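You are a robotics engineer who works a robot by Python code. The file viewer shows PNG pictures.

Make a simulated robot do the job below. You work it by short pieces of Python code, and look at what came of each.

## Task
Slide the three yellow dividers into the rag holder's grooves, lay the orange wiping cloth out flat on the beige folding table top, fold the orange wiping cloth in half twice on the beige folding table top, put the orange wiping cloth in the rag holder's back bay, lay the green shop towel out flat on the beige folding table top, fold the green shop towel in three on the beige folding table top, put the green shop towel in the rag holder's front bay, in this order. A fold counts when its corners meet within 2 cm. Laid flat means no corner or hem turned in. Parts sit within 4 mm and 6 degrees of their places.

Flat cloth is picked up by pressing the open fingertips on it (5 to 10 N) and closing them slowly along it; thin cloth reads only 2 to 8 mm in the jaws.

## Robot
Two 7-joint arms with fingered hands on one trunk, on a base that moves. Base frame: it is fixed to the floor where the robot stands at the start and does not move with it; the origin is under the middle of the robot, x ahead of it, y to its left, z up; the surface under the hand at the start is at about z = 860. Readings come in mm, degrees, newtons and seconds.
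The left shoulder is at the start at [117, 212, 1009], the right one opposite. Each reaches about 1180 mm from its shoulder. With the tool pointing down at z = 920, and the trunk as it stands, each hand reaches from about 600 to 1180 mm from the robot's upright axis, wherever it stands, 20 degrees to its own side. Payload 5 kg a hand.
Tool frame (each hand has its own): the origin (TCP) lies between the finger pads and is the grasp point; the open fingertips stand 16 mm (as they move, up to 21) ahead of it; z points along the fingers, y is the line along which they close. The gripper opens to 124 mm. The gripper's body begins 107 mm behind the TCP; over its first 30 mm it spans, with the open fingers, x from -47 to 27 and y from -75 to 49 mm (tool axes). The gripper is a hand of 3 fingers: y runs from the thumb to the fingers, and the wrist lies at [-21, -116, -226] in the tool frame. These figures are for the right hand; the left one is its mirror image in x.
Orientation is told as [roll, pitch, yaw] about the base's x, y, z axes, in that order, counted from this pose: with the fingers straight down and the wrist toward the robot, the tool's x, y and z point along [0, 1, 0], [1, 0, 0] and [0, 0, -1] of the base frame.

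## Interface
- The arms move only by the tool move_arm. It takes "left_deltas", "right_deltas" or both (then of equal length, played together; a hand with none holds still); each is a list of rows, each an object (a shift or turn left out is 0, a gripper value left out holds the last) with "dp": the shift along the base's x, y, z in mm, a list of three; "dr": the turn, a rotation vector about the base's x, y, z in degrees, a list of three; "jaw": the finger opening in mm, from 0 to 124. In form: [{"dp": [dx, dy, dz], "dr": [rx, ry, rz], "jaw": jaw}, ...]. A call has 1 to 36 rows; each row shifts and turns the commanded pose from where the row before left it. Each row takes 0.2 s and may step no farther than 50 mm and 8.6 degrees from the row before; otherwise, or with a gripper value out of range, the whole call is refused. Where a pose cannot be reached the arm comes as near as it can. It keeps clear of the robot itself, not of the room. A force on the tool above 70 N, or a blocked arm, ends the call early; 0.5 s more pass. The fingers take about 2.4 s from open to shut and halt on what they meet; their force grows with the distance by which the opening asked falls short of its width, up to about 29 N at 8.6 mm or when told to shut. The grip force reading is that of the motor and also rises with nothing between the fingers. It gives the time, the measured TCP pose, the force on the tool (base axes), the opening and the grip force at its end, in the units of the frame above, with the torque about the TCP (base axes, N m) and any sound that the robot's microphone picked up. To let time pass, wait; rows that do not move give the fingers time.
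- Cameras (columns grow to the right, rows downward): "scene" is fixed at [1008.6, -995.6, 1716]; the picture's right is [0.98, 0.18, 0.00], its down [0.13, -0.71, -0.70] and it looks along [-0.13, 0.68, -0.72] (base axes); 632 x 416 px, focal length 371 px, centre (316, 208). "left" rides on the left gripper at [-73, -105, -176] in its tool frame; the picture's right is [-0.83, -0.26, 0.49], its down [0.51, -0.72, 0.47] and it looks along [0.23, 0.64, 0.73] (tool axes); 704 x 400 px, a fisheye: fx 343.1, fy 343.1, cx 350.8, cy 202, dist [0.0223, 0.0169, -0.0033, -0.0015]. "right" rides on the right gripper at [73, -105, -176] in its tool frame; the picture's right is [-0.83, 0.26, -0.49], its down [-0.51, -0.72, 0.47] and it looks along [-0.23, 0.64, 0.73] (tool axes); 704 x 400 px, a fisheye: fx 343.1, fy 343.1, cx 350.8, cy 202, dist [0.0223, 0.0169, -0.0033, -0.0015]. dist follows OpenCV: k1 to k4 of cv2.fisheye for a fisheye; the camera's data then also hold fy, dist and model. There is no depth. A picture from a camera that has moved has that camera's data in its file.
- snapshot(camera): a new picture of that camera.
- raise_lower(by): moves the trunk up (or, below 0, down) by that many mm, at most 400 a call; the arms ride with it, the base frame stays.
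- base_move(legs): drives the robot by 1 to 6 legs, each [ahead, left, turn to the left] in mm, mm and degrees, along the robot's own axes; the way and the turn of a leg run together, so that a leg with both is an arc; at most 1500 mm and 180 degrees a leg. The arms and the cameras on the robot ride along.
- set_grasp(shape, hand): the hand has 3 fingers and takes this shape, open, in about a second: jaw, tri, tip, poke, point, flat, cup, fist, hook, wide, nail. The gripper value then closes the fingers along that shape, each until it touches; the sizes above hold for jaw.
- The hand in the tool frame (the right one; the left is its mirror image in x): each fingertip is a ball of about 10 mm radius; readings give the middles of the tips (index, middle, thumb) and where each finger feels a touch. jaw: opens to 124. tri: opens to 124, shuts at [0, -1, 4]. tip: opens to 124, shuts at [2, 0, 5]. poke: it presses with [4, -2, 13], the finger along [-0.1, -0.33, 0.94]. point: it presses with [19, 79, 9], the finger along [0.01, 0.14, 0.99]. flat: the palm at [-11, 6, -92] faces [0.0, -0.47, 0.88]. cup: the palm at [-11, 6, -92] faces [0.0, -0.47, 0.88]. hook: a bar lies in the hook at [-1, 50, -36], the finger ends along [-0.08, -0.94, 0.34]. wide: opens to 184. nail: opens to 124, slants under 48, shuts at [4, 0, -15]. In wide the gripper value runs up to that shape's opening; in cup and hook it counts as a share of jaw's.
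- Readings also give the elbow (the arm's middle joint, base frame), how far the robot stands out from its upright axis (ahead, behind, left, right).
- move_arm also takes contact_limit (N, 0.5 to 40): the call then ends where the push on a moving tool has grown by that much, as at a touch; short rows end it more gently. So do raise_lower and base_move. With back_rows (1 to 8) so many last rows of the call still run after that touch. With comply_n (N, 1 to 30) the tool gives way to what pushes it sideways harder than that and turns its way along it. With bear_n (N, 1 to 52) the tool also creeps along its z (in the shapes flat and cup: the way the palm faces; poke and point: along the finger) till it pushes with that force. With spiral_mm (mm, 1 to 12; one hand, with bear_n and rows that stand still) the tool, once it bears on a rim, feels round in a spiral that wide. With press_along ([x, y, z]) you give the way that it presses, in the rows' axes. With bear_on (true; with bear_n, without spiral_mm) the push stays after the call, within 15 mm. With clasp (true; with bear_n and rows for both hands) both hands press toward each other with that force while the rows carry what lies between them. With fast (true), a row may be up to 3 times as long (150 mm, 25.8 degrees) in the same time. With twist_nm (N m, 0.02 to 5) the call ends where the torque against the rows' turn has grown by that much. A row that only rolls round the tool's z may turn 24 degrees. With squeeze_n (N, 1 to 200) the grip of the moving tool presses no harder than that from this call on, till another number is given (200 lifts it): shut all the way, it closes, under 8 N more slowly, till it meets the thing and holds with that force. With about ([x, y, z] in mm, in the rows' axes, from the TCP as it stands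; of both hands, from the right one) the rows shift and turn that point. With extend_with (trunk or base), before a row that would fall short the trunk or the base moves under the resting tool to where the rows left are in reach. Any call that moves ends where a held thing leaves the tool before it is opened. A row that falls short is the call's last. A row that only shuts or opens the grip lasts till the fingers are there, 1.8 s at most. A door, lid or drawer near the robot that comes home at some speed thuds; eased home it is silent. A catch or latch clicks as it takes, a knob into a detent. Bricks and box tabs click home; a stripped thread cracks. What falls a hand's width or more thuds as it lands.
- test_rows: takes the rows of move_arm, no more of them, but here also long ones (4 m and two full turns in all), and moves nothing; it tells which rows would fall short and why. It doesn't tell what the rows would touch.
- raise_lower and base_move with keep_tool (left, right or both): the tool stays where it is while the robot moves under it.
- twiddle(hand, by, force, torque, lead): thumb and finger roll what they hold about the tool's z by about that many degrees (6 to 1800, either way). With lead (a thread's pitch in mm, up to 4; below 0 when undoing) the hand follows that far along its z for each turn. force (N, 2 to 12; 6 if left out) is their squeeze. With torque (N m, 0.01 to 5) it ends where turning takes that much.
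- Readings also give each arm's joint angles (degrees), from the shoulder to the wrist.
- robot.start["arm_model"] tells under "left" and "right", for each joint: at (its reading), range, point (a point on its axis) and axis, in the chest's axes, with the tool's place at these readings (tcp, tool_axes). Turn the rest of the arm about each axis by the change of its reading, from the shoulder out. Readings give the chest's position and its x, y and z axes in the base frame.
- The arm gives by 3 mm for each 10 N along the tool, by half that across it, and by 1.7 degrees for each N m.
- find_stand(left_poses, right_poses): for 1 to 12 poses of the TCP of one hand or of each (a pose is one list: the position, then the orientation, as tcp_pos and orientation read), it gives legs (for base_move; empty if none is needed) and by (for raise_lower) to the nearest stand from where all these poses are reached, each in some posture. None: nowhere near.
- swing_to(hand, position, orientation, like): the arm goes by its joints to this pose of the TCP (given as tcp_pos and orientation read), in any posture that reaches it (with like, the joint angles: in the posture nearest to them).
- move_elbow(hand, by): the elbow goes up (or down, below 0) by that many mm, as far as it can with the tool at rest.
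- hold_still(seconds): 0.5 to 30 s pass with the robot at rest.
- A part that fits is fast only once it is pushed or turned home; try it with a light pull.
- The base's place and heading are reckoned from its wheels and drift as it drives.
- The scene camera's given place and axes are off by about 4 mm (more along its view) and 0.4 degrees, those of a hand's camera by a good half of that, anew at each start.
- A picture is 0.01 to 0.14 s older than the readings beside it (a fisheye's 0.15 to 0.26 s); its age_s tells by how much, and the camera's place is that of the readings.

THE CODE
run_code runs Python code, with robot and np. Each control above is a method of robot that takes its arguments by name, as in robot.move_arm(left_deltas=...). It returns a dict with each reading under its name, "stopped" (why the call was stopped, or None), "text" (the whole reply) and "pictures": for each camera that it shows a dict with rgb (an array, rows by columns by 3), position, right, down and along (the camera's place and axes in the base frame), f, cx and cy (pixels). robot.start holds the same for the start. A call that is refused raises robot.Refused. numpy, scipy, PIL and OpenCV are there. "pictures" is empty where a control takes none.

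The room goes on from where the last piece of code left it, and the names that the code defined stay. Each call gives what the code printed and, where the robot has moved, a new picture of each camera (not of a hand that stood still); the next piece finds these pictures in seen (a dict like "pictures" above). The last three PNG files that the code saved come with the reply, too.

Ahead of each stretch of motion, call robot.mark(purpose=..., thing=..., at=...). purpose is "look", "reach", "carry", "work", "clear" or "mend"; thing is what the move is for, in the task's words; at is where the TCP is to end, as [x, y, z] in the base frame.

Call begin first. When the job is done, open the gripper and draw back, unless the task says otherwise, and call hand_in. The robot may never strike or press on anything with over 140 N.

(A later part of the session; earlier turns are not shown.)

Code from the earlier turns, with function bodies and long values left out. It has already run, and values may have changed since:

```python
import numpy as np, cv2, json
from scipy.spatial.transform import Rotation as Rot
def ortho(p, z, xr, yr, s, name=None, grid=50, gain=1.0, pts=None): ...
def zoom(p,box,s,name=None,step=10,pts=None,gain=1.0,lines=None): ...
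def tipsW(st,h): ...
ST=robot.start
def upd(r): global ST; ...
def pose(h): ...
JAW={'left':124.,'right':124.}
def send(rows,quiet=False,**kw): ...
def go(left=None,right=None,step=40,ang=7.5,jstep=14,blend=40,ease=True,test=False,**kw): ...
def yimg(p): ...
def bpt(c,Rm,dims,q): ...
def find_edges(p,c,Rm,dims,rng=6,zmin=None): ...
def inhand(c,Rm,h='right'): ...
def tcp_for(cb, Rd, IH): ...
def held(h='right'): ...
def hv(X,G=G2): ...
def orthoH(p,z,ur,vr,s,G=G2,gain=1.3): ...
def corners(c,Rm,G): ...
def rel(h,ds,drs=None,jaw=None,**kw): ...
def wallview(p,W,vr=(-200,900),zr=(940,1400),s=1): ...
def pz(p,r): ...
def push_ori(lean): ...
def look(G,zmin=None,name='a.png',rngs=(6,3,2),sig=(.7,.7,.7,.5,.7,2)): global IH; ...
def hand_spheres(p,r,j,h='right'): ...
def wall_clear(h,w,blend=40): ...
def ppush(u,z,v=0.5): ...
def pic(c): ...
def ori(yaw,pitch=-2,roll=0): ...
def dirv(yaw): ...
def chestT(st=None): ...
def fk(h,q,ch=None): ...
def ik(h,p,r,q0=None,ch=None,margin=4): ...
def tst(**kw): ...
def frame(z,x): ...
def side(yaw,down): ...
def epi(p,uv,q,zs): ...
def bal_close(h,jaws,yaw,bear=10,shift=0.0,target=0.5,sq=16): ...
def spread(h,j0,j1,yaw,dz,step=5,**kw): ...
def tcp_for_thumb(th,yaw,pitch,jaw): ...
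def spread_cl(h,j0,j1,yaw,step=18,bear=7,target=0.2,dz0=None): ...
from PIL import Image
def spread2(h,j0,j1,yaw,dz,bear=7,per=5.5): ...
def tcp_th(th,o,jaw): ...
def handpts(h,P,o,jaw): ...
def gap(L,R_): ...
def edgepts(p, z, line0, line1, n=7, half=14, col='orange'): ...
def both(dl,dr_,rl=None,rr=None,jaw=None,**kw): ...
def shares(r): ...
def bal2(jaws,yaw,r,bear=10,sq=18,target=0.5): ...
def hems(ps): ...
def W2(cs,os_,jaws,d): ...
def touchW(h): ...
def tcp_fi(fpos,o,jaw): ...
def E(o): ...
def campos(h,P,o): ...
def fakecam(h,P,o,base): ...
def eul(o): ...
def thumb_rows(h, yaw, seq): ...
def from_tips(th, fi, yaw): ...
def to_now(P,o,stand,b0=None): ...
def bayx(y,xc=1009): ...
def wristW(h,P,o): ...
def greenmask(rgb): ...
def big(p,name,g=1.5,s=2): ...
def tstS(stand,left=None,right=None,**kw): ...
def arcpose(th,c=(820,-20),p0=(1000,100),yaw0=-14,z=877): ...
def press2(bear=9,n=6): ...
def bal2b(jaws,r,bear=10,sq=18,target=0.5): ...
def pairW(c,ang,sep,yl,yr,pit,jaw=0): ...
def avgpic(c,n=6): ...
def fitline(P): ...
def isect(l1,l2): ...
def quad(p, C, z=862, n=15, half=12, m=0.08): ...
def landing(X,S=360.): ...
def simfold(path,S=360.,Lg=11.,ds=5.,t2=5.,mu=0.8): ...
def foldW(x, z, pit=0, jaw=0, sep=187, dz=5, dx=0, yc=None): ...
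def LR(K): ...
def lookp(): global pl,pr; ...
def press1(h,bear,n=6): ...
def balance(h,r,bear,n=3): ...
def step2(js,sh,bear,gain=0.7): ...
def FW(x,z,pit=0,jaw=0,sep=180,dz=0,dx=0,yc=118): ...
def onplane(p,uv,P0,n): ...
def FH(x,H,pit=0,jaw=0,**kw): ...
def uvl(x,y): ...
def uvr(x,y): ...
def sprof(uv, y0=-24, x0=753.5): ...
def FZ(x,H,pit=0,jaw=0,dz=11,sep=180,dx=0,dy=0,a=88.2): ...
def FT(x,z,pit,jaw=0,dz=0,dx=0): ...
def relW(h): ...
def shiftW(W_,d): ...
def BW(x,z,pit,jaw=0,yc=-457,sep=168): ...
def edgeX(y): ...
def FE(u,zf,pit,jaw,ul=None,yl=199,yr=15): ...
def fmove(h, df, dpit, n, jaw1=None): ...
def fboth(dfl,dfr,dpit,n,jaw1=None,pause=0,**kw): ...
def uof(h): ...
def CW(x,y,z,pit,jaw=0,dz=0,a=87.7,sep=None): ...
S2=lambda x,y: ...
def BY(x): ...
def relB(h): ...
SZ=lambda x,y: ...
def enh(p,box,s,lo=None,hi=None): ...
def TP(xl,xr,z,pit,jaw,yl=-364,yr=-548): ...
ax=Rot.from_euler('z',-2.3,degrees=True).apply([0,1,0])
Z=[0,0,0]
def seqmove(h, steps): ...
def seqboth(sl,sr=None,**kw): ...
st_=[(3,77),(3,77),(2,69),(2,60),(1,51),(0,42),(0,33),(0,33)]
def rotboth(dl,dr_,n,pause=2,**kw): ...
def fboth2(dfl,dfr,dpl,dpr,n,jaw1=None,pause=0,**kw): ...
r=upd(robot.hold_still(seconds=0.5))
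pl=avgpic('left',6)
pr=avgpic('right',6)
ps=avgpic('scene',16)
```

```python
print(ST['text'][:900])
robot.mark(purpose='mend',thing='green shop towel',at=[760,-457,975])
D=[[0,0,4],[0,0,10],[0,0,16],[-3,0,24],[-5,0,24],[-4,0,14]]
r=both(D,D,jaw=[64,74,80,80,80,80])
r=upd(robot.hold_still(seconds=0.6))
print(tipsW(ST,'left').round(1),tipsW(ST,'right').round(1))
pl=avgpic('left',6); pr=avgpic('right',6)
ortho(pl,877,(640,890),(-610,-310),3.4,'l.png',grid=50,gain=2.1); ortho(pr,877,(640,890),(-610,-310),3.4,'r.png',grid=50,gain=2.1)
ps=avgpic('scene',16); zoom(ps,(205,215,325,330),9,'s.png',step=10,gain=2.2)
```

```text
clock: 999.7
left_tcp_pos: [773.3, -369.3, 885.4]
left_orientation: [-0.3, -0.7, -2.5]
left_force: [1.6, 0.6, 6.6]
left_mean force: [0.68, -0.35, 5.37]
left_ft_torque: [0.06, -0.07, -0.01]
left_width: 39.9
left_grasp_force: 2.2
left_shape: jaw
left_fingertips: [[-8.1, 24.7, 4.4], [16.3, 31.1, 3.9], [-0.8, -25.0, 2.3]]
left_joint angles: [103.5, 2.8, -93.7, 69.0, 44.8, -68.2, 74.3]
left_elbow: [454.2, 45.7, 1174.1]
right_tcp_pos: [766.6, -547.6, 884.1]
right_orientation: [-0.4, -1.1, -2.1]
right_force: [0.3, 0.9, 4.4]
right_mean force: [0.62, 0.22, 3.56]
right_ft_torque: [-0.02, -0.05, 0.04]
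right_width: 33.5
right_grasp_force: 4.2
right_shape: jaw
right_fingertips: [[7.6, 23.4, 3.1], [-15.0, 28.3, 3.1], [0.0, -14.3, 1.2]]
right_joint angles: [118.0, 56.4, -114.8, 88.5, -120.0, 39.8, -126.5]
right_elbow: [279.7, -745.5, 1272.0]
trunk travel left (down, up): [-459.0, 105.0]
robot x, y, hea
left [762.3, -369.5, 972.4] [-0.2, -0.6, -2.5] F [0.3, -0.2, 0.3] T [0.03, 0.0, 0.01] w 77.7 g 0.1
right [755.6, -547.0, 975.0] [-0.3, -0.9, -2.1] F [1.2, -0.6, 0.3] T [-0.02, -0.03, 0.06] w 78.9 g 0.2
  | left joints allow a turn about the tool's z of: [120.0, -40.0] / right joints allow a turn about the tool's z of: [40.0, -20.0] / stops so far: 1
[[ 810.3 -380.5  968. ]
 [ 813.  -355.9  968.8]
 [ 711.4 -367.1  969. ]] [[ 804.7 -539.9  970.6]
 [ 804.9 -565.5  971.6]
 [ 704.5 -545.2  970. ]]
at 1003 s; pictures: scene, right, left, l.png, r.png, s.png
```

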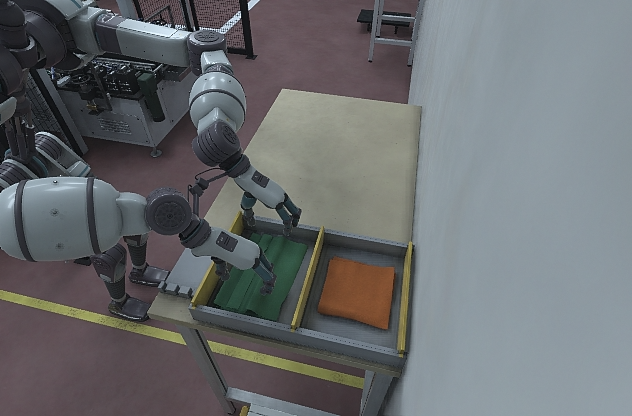

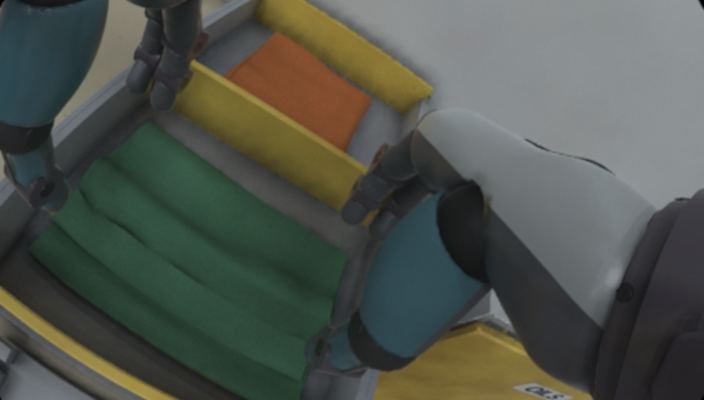

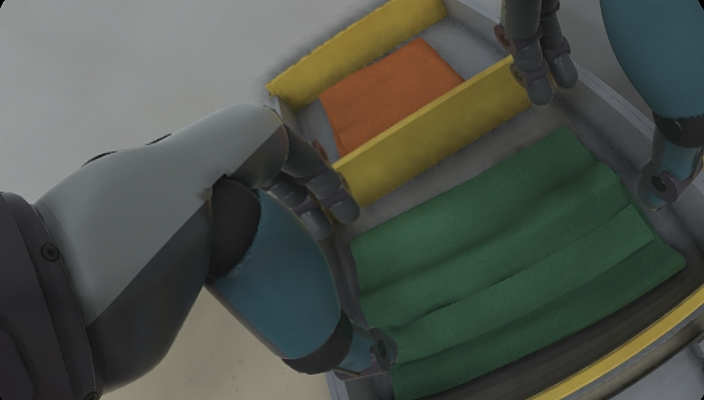

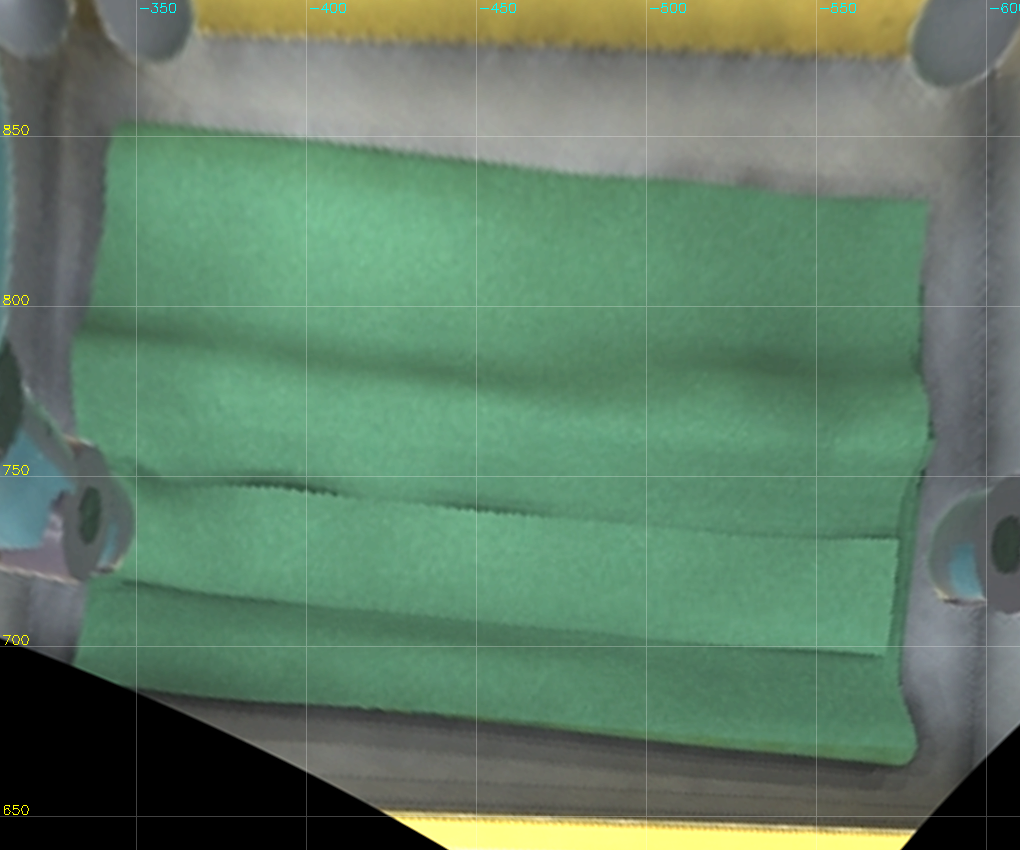

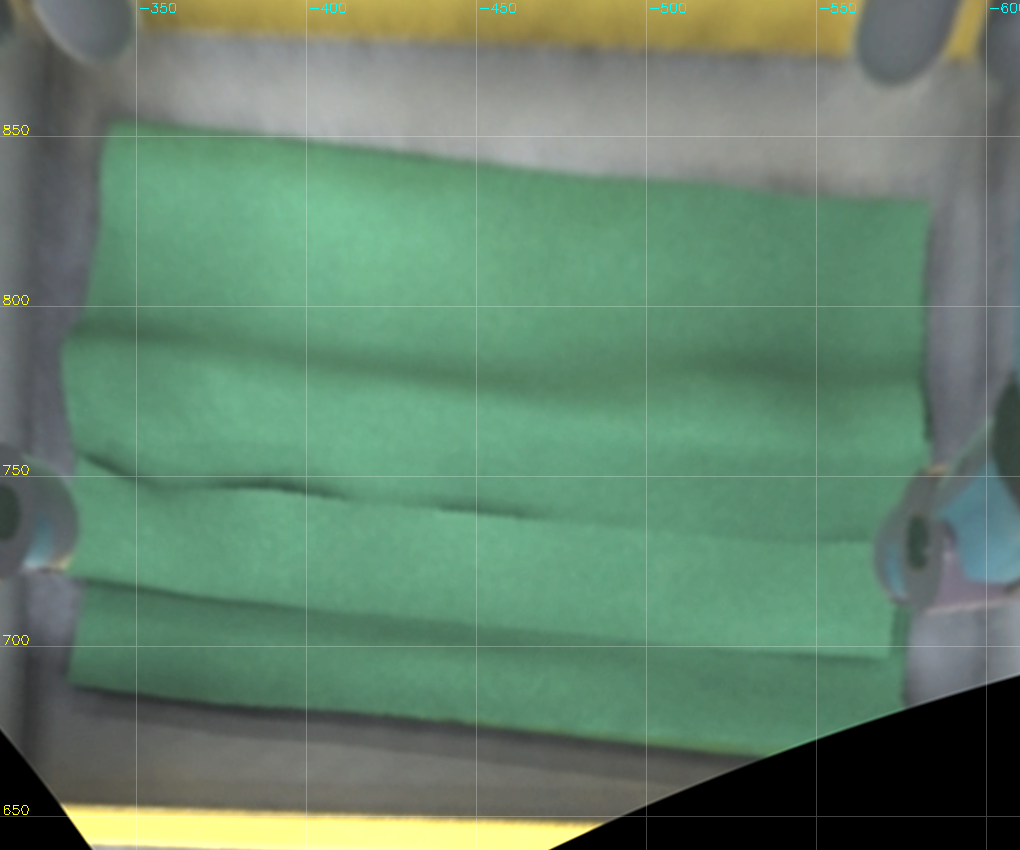

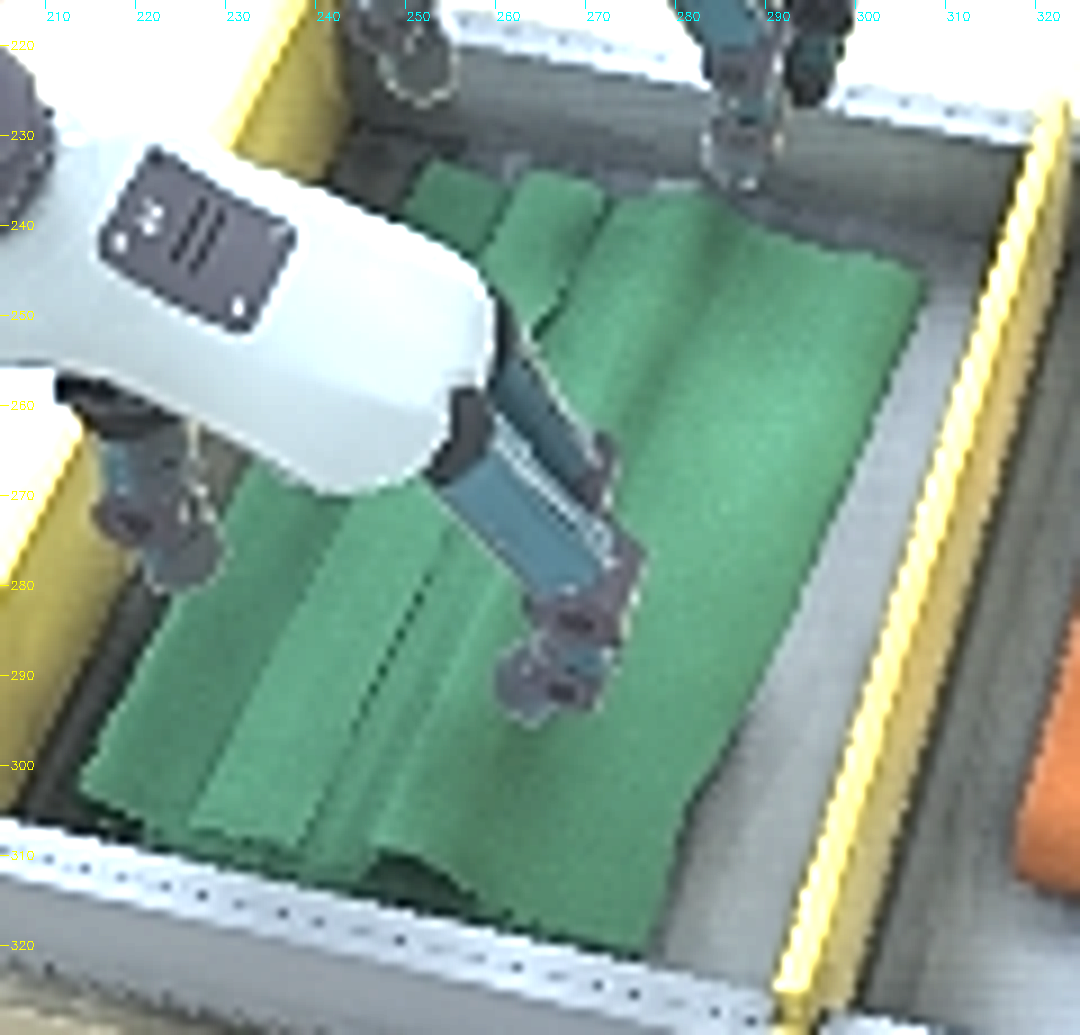

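```python
pl=avgpic('left',16); pr=avgpic('right',16); ps=avgpic('scene',40)
def enh2(p,box,s,lo=None,hi=None):
    a=p['rgb'][box[1]:box[3],box[0]:box[2]].astype(float); g=a[...,1]
    lo=np.percentile(g,1) if lo is None else lo; hi=np.percentile(g,99) if hi is None else hi
    a=np.clip((a-lo*0.6)/(hi-lo*0.6),0,1)*255
    return np.array(Image.fromarray(a.astype(np.uint8)).resize((a.shape[1]*s,a.shape[0]*s),Image.BICUBIC))
Image.fromarray(np.hstack([enh2(pl,(600,170,700,280),6),enh2(pl,(360,290,460,400),6)])).save('l.png')
Image.fromarray(np.hstack([enh2(pr,(20,150,130,270),6),enh2(pr,(240,280,340,400),6)])).save('r.png')
Image.fromarray(np.vstack([enh2(ps,(246,228,296,256),22,10,110),enh2(ps,(210,294,260,320),22,10,110)])).save('s.png')
```

```text
at 1003 s; pictures: l.png, r.png, s.png
```

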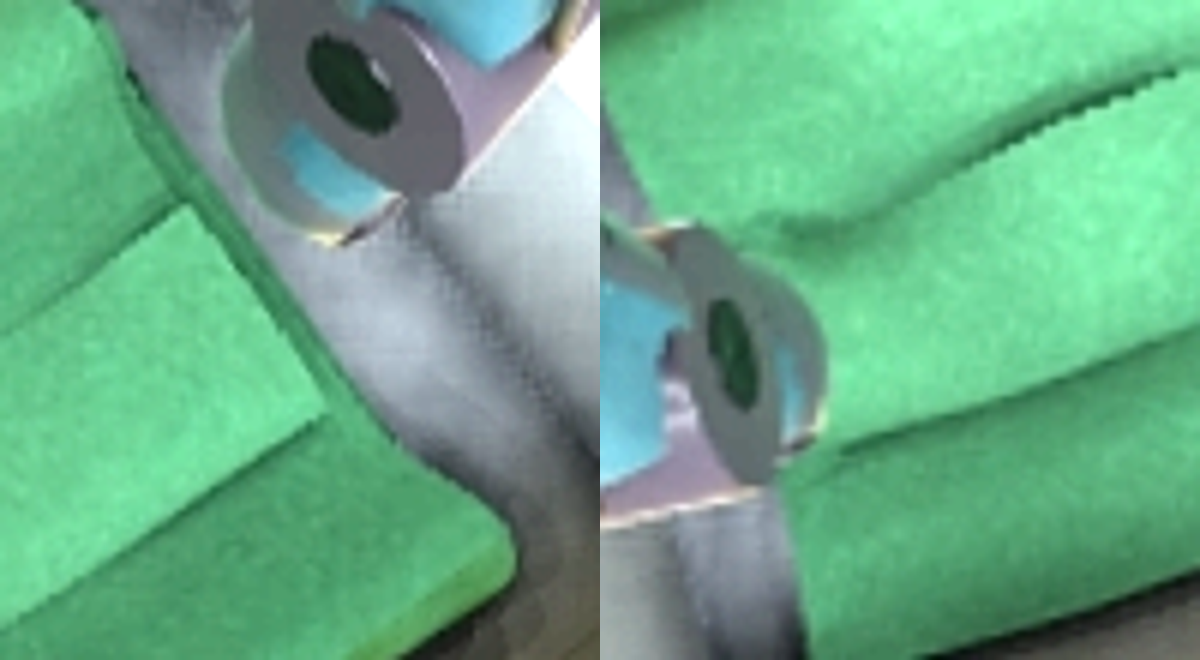

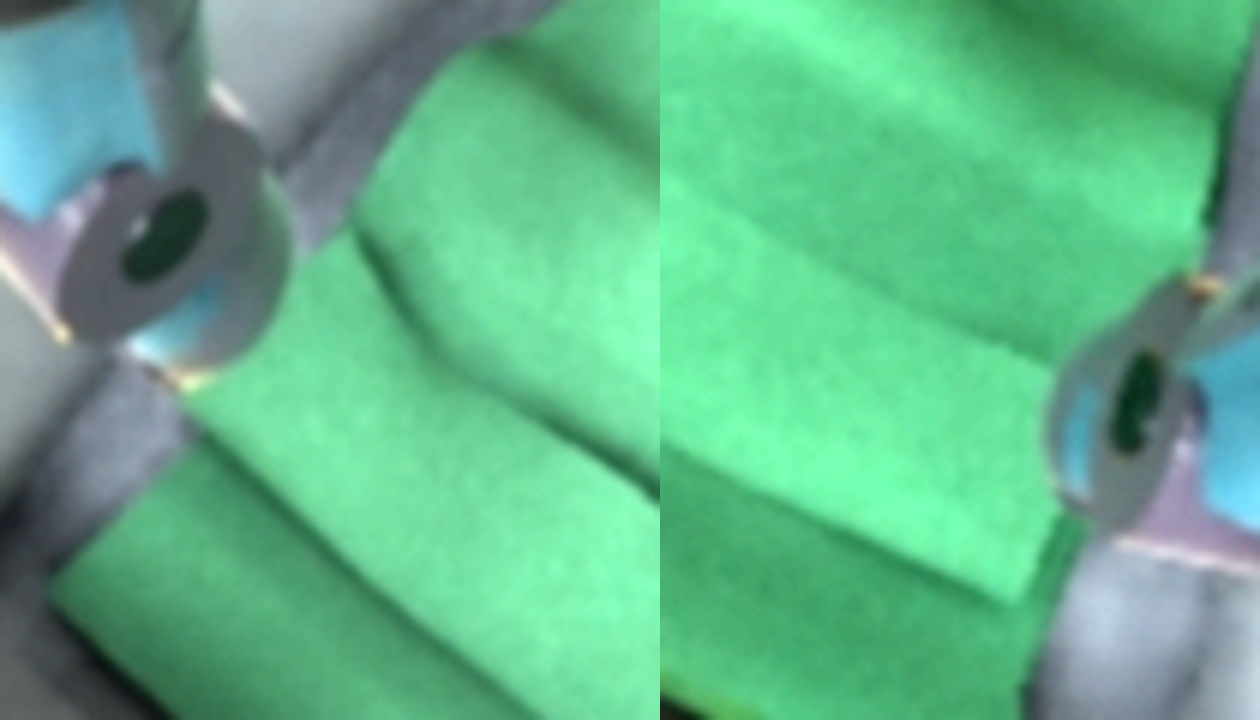

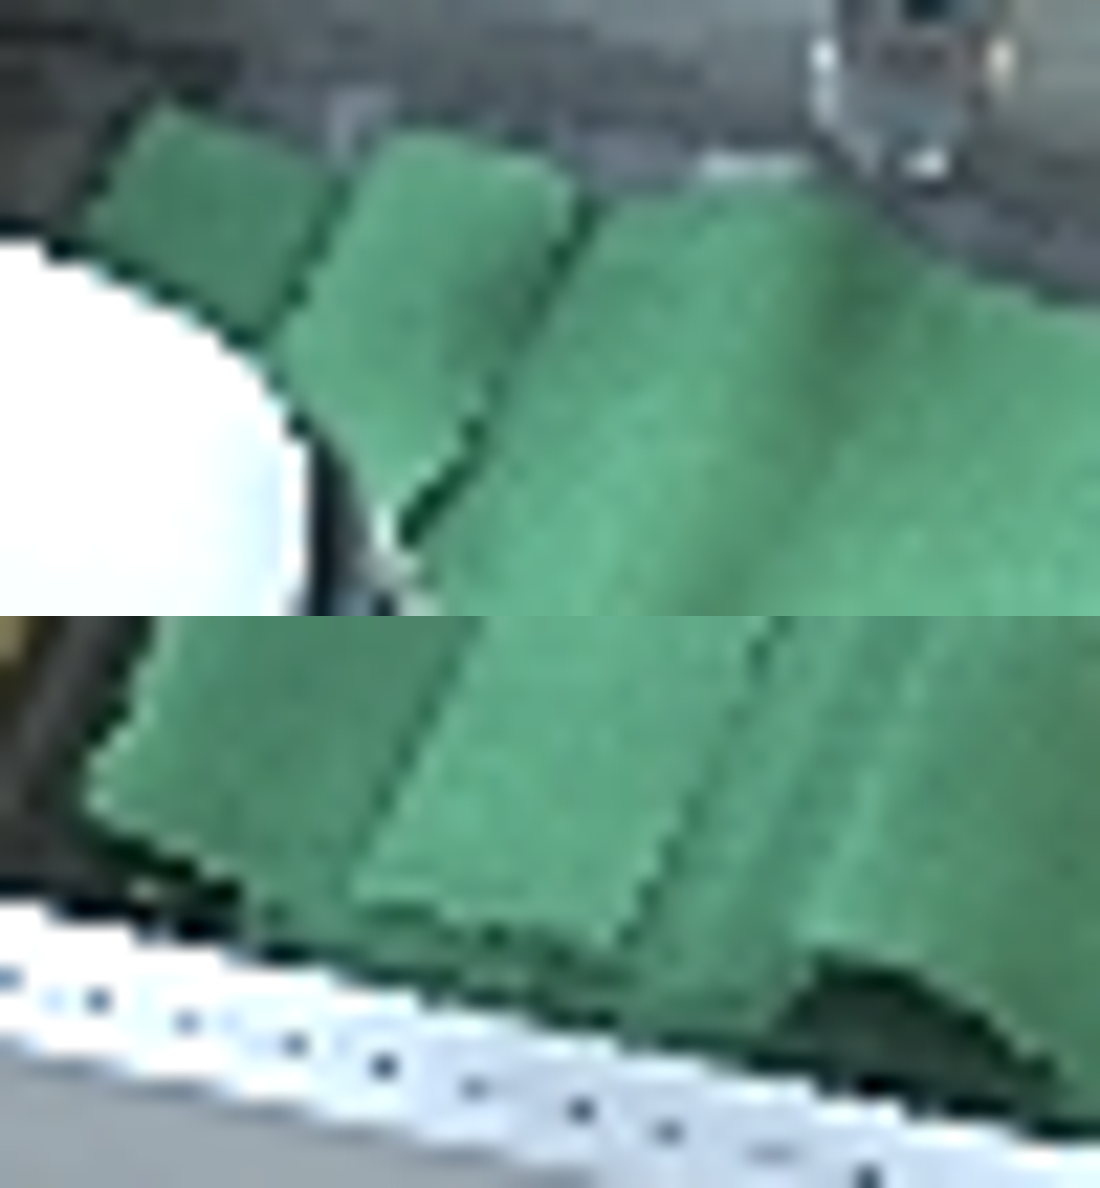

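```python
K=[TP(750,738,920,-1,62,yl=-366,yr=-548),TP(755,740,885,-1,62,yl=-366,yr=-548)]
r=tst(**LR(K),step=18,blend=8)
if 'every row' in r['text']:
    robot.mark(purpose='mend',thing='green shop towel',at=[789,-457,885])
    r=go(**LR(K),step=18,blend=8,quiet=True,squeeze_n=8)
    r=both([[0,0,-1]]*3+[[0,0,0]]*3,[[0,0,-1]]*3+[[0,0,0]]*3,bear_n=5,quiet=True)
    sh=shares(r)
    print(tipsW(ST,'left').round(1),tipsW(ST,'right').round(1))
    pl=avgpic('left',4); pr=avgpic('right',4)
    ortho(pl,877,(640,890),(-610,-310),3.4,'l.png',grid=50,gain=2.1); ortho(pr,877,(640,890),(-610,-310),3.4,'r.png',grid=50,gain=2.1)
```

```text
7 rows: every row is in reach
  left w 61.9 g 0.0 share -0.02 F 6.1 pitch -0.8 mid [ 794.3 -366.4  882.9] z [883.  883.  882.8]
  right w 61.8 g 0.0 share 0.02 F 5.6 pitch -0.8 mid [ 778.7 -550.9  881.9] z [881.9 882.1 881.9]
[[ 834.1 -378.5  883. ]
 [ 836.3 -354.   883. ]
 [ 753.4 -366.5  882.8]] [[ 820.2 -542.3  881.9]
 [ 819.9 -566.1  882.1]
 [ 737.4 -547.6  881.9]]
at 1007 s; pictures: scene, right, left, l.png, r.png
```

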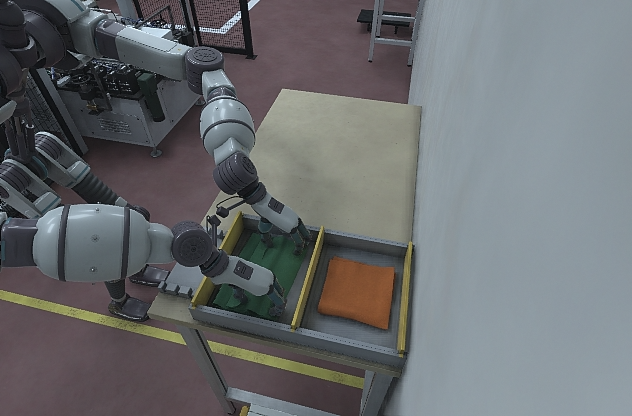

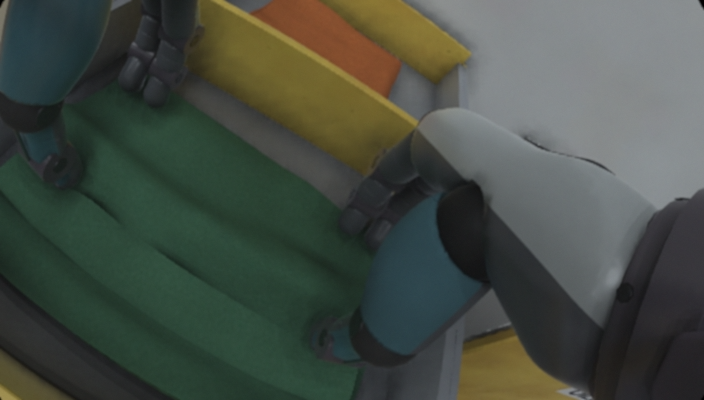

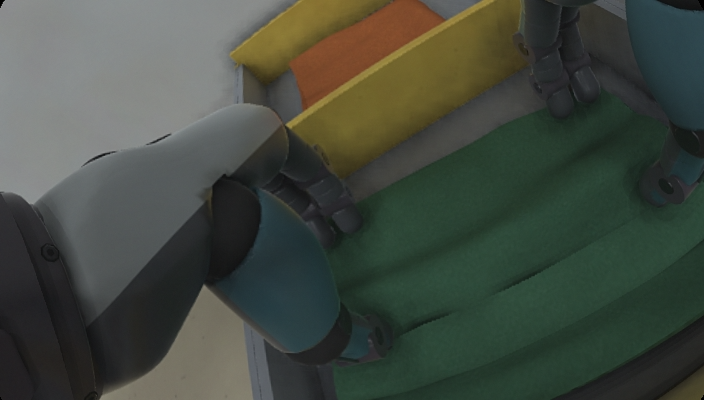

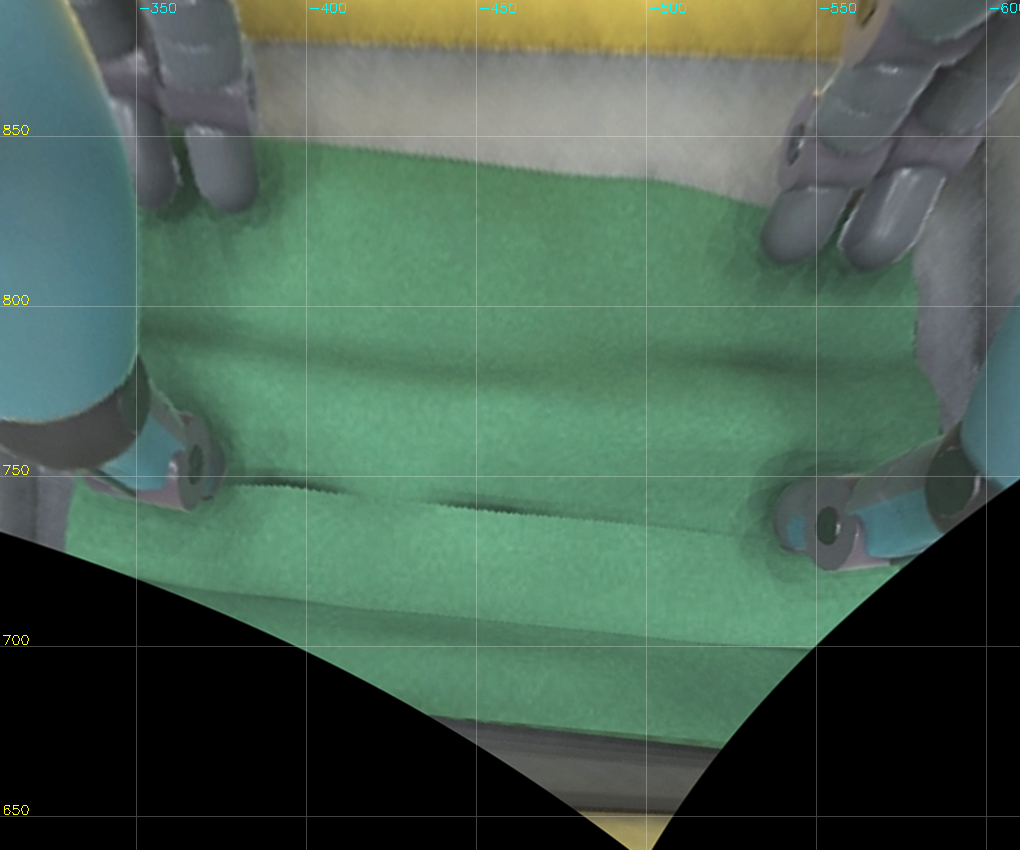

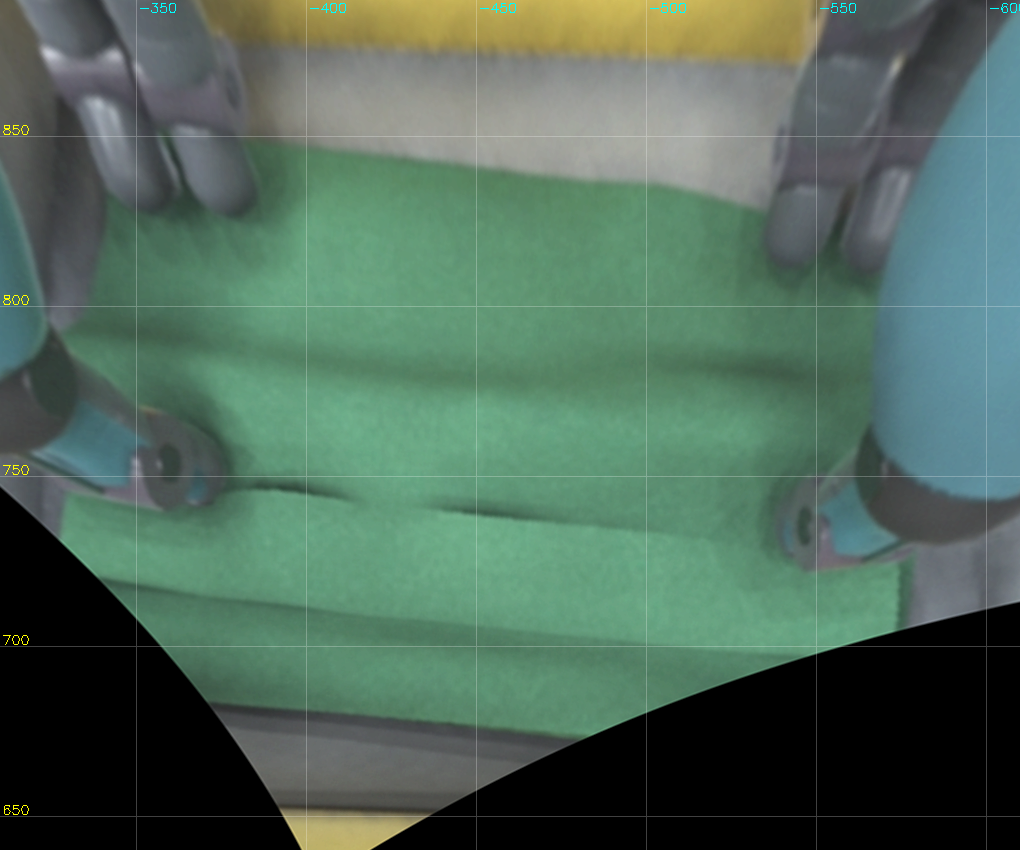

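```python
r=both([Z]*3,[Z]*3,[ax*1.1,Z,Z],[ax*1.1,Z,Z],bear_n=6,quiet=True); sh=shares(r)
if min(sh[h][0] for h in sh)>0.3 and max(r['left_grasp_force'],r['right_grasp_force'])<1.5:
    r=fboth2([13,0,0],[24,-0.8,0],-0.3,-0.3,3,77,2,bear_n=6,quiet=True); sh=shares(r)
print(tipsW(ST,'left').round(1),tipsW(ST,'right').round(1))
pl=avgpic('left',4); pr=avgpic('right',4)
ortho(pl,877,(640,890),(-610,-310),3.4,'l.png',grid=50,gain=2.1); ortho(pr,877,(640,890),(-610,-310),3.4,'r.png',grid=50,gain=2.1)
ps=avgpic('scene',16); zoom(ps,(205,215,325,330),9,'s.png',step=10,gain=2.2)
```

```text
left w 62.6 g 0.0 share 0.18 F 4.2 pitch 0.0 mid [ 792.6 -366.3  882.1] z [881.  881.1 883.1]
  right w 62.9 g 0.0 share 0.31 F 4.4 pitch 0.1 mid [ 778.1 -550.9  881.1] z [879.7 880.6 882.1]
[[ 833.5 -378.3  881. ]
 [ 835.7 -353.7  881.1]
 [ 750.6 -366.6  883.1]] [[ 819.9 -542.5  879.7]
 [ 819.8 -566.3  880.6]
 [ 736.3 -547.4  882.1]]
at 1008 s; pictures: scene, l.png, r.png, s.png
```

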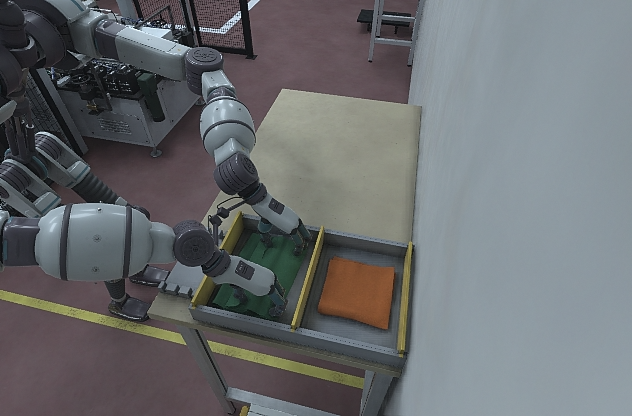

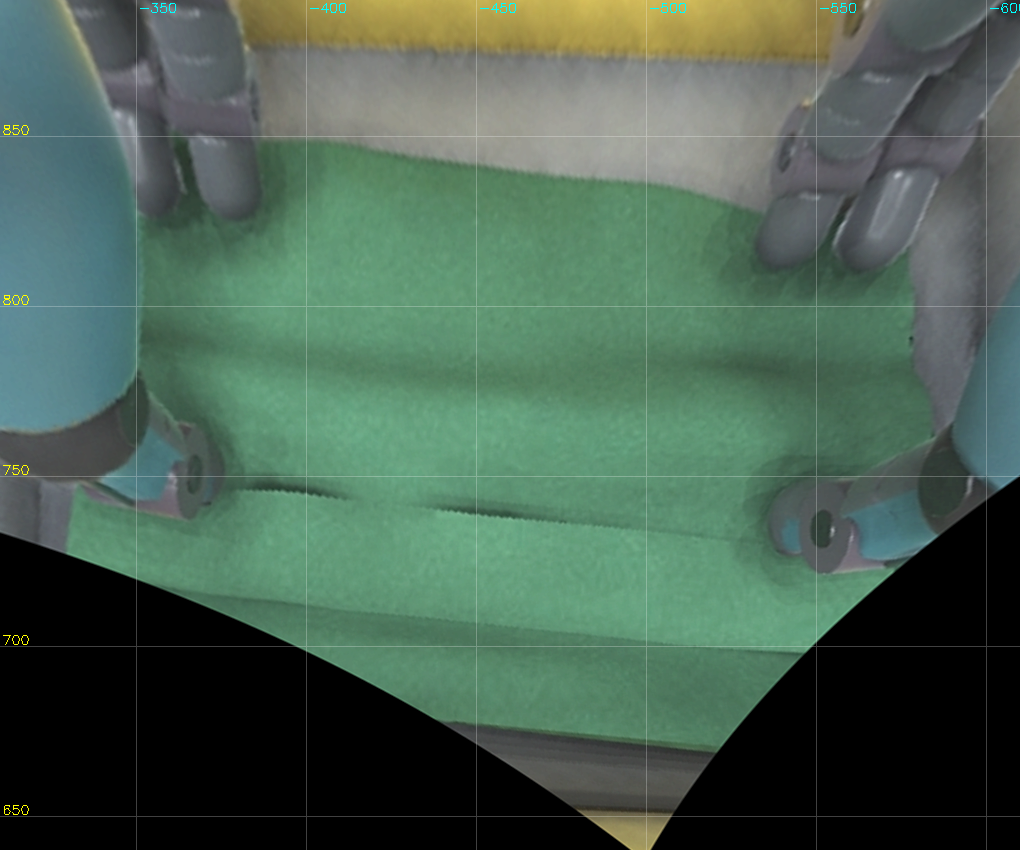

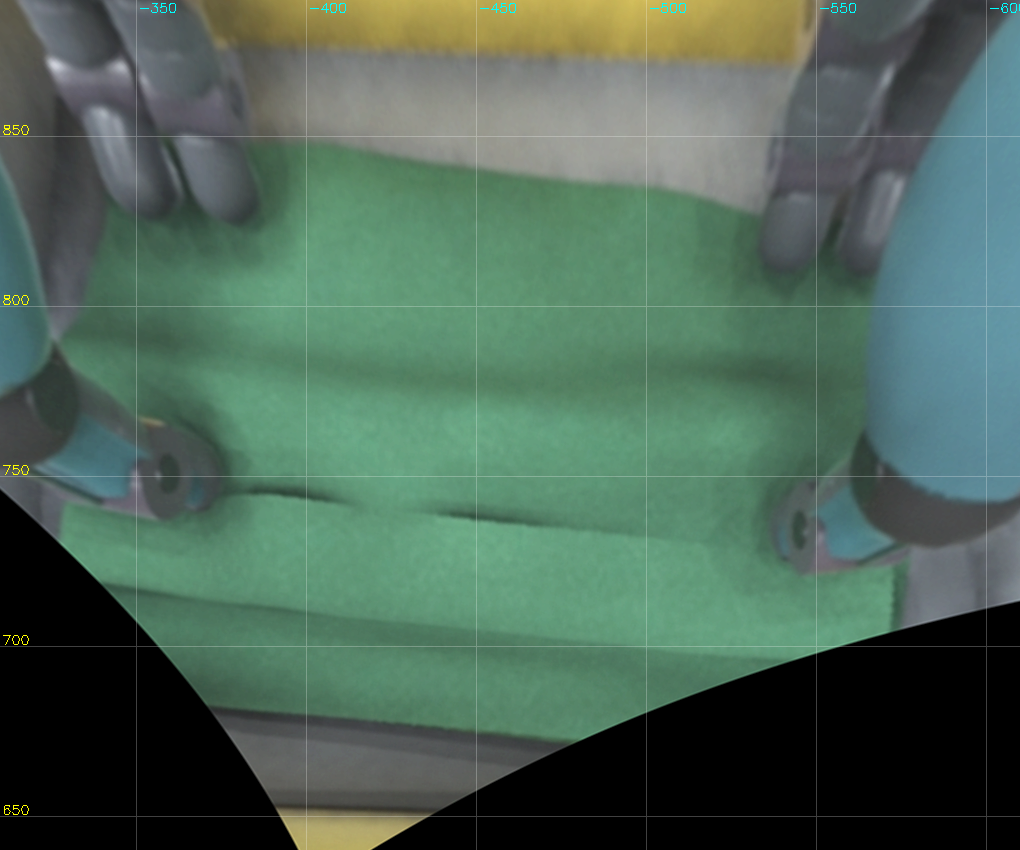

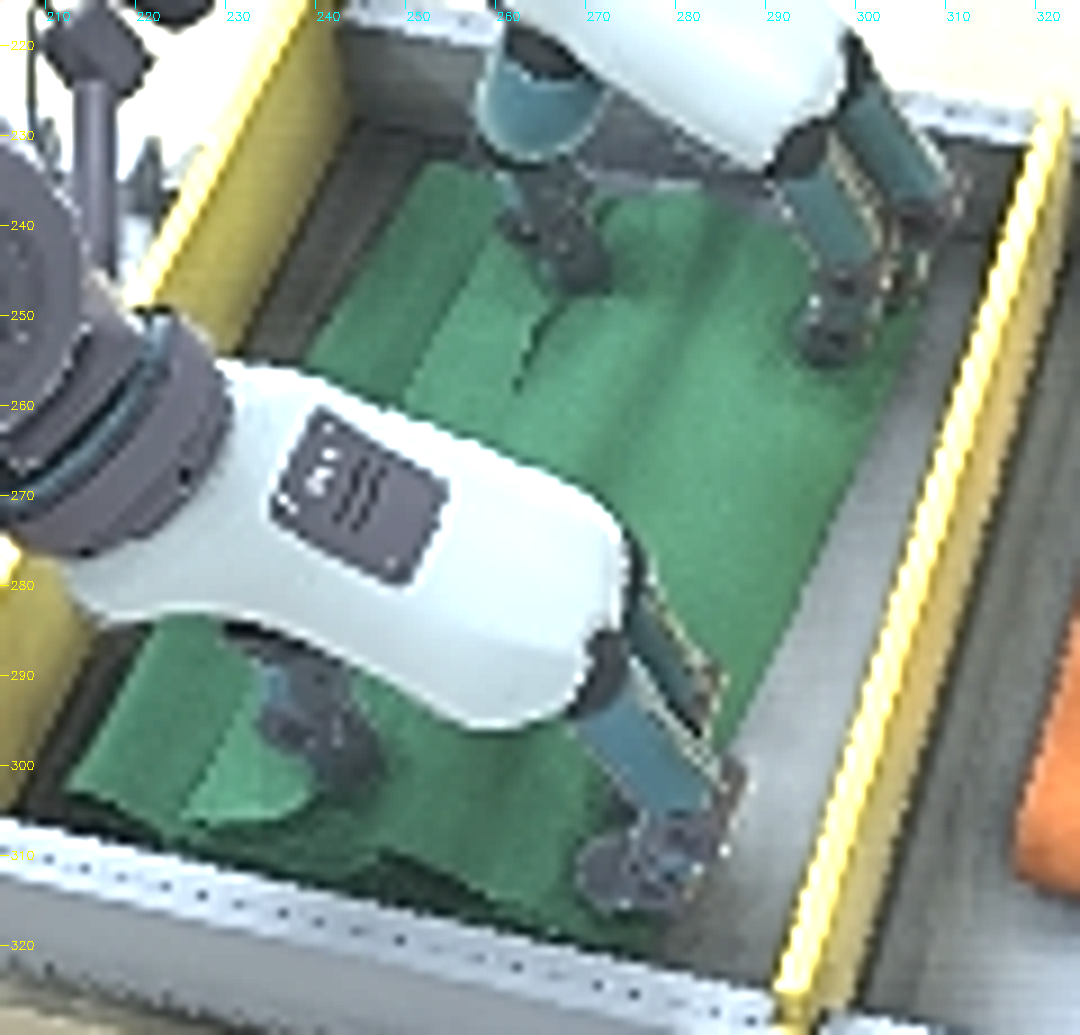

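```python
r=both([Z]*3,[Z]*3,[ax*0.55,Z,Z],[ax*0.35,Z,Z],bear_n=7,quiet=True); sh=shares(r)
if min(sh[h][0] for h in sh)>0.3 and max(r['left_grasp_force'],r['right_grasp_force'])<1.5:
    r=fboth2([14,0,0],[24,-0.8,0],-0.2,-0.2,3,77,2,bear_n=7,quiet=True); sh=shares(r)
print(tipsW(ST,'left').round(1),tipsW(ST,'right').round(1))
pl=avgpic('left',4); pr=avgpic('right',4)
ortho(pl,877,(640,890),(-610,-310),3.4,'l.png',grid=50,gain=2.1); ortho(pr,877,(640,890),(-610,-310),3.4,'r.png',grid=50,gain=2.1)
ps=avgpic('scene',16); zoom(ps,(205,215,325,330),9,'s.png',step=10,gain=2.2)
```

```text
left w 62.2 g 0.2 share 0.25 F 6.8 pitch 0.6 mid [ 793.  -365.9  881.6] z [880.6 880.6 882.6]
  right w 62.2 g 0.0 share 0.79 F 6.5 pitch 0.2 mid [ 778.1 -550.5  881.2] z [879.5 879.8 882.6]
[[ 833.4 -378.2  880.6]
 [ 835.6 -353.7  880.6]
 [ 751.5 -366.   882.6]] [[ 819.9 -542.7  879.5]
 [ 818.6 -565.1  879.8]
 [ 737.  -547.   882.6]]
at 1009 s; pictures: scene, l.png, r.png, s.png
```

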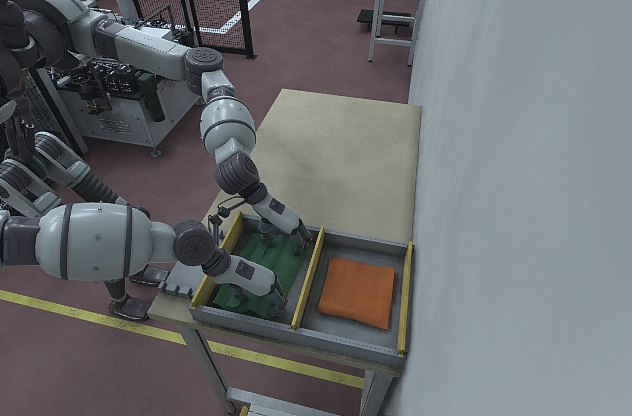

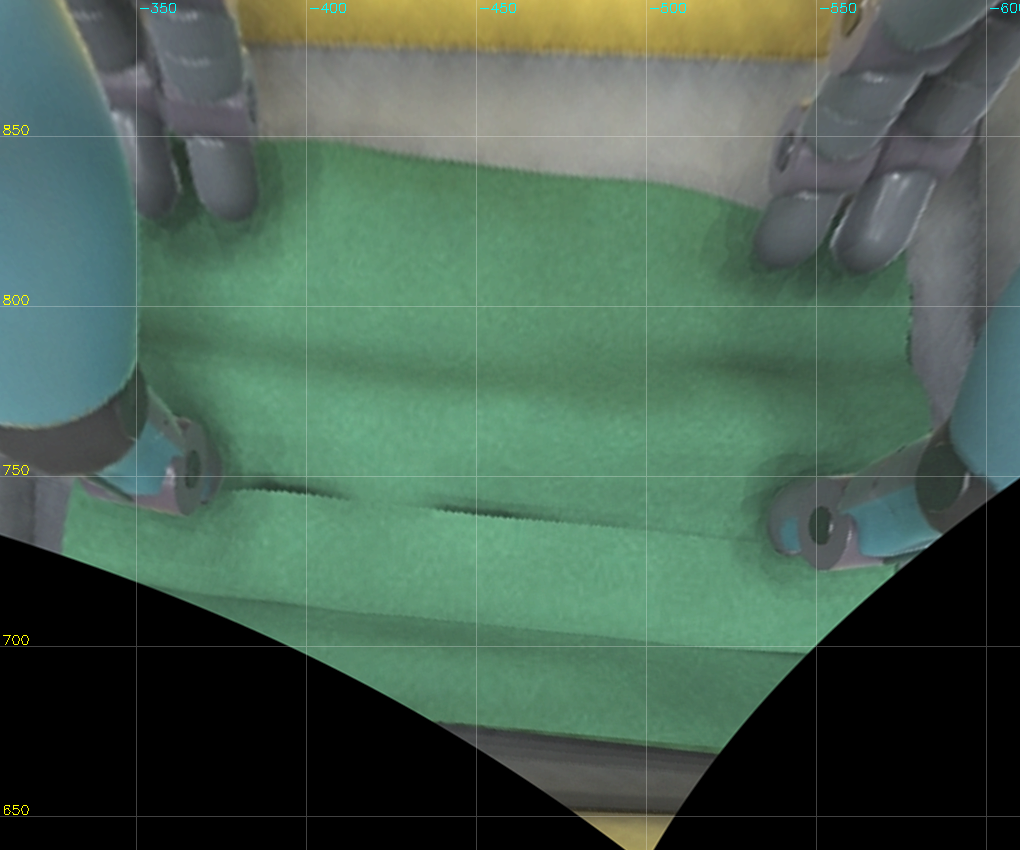

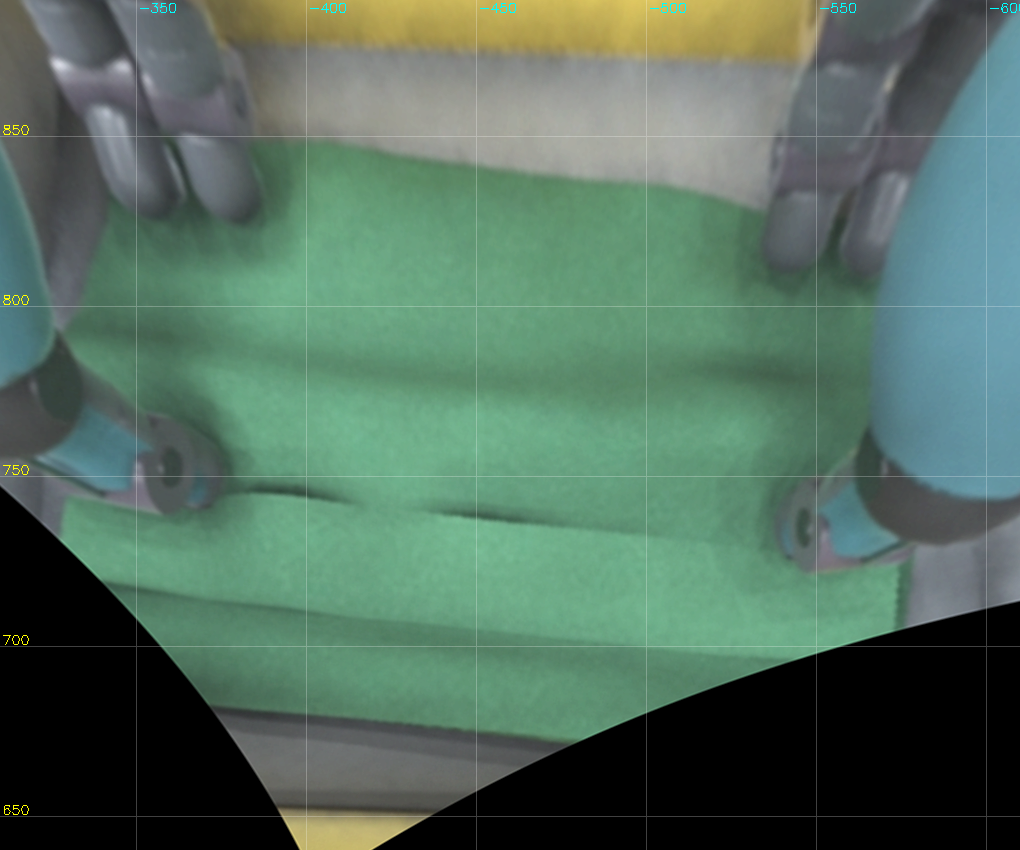

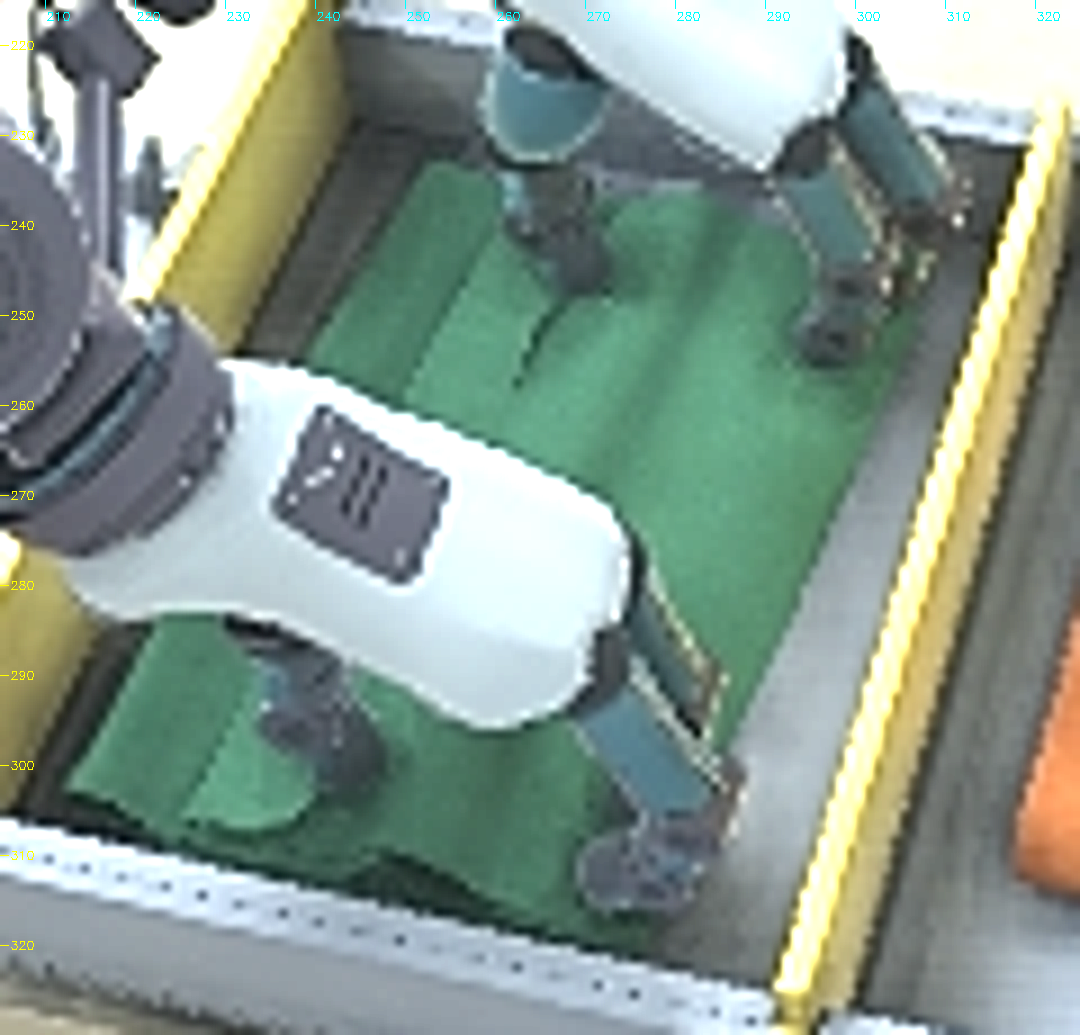

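```python
r=fboth2([14,0,0],[24,-0.8,0],0.0,-0.4,3,77,2,bear_n=7,quiet=True); sh=shares(r)
print(tipsW(ST,'left').round(1),tipsW(ST,'right').round(1))
pl=avgpic('left',4); pr=avgpic('right',4)
ortho(pl,877,(640,890),(-610,-310),3.4,'l.png',grid=50,gain=2.1); ortho(pr,877,(640,890),(-610,-310),3.4,'r.png',grid=50,gain=2.1)
ps=avgpic('scene',16); zoom(ps,(205,215,325,330),9,'s.png',step=10,gain=2.2)
```

```text
left w 73.4 g 5.5 share 0.26 F 6.1 pitch 0.6 mid [ 799.2 -366.7  882.7] z [881.5 882.3 883.4]
  right w 77.2 g 0.1 share 0.75 F 6.7 pitch -0.1 mid [ 792.8 -550.4  881.1] z [881.4 880.5 881.2]
[[ 844.6 -378.8  881.5]
 [ 845.6 -354.3  882.3]
 [ 753.4 -366.8  883.4]] [[ 842.1 -542.4  881.4]
 [ 841.1 -566.   880.5]
 [ 744.  -546.7  881.2]]
at 1011 s; pictures: scene, right, left, l.png, r.png, s.png
```

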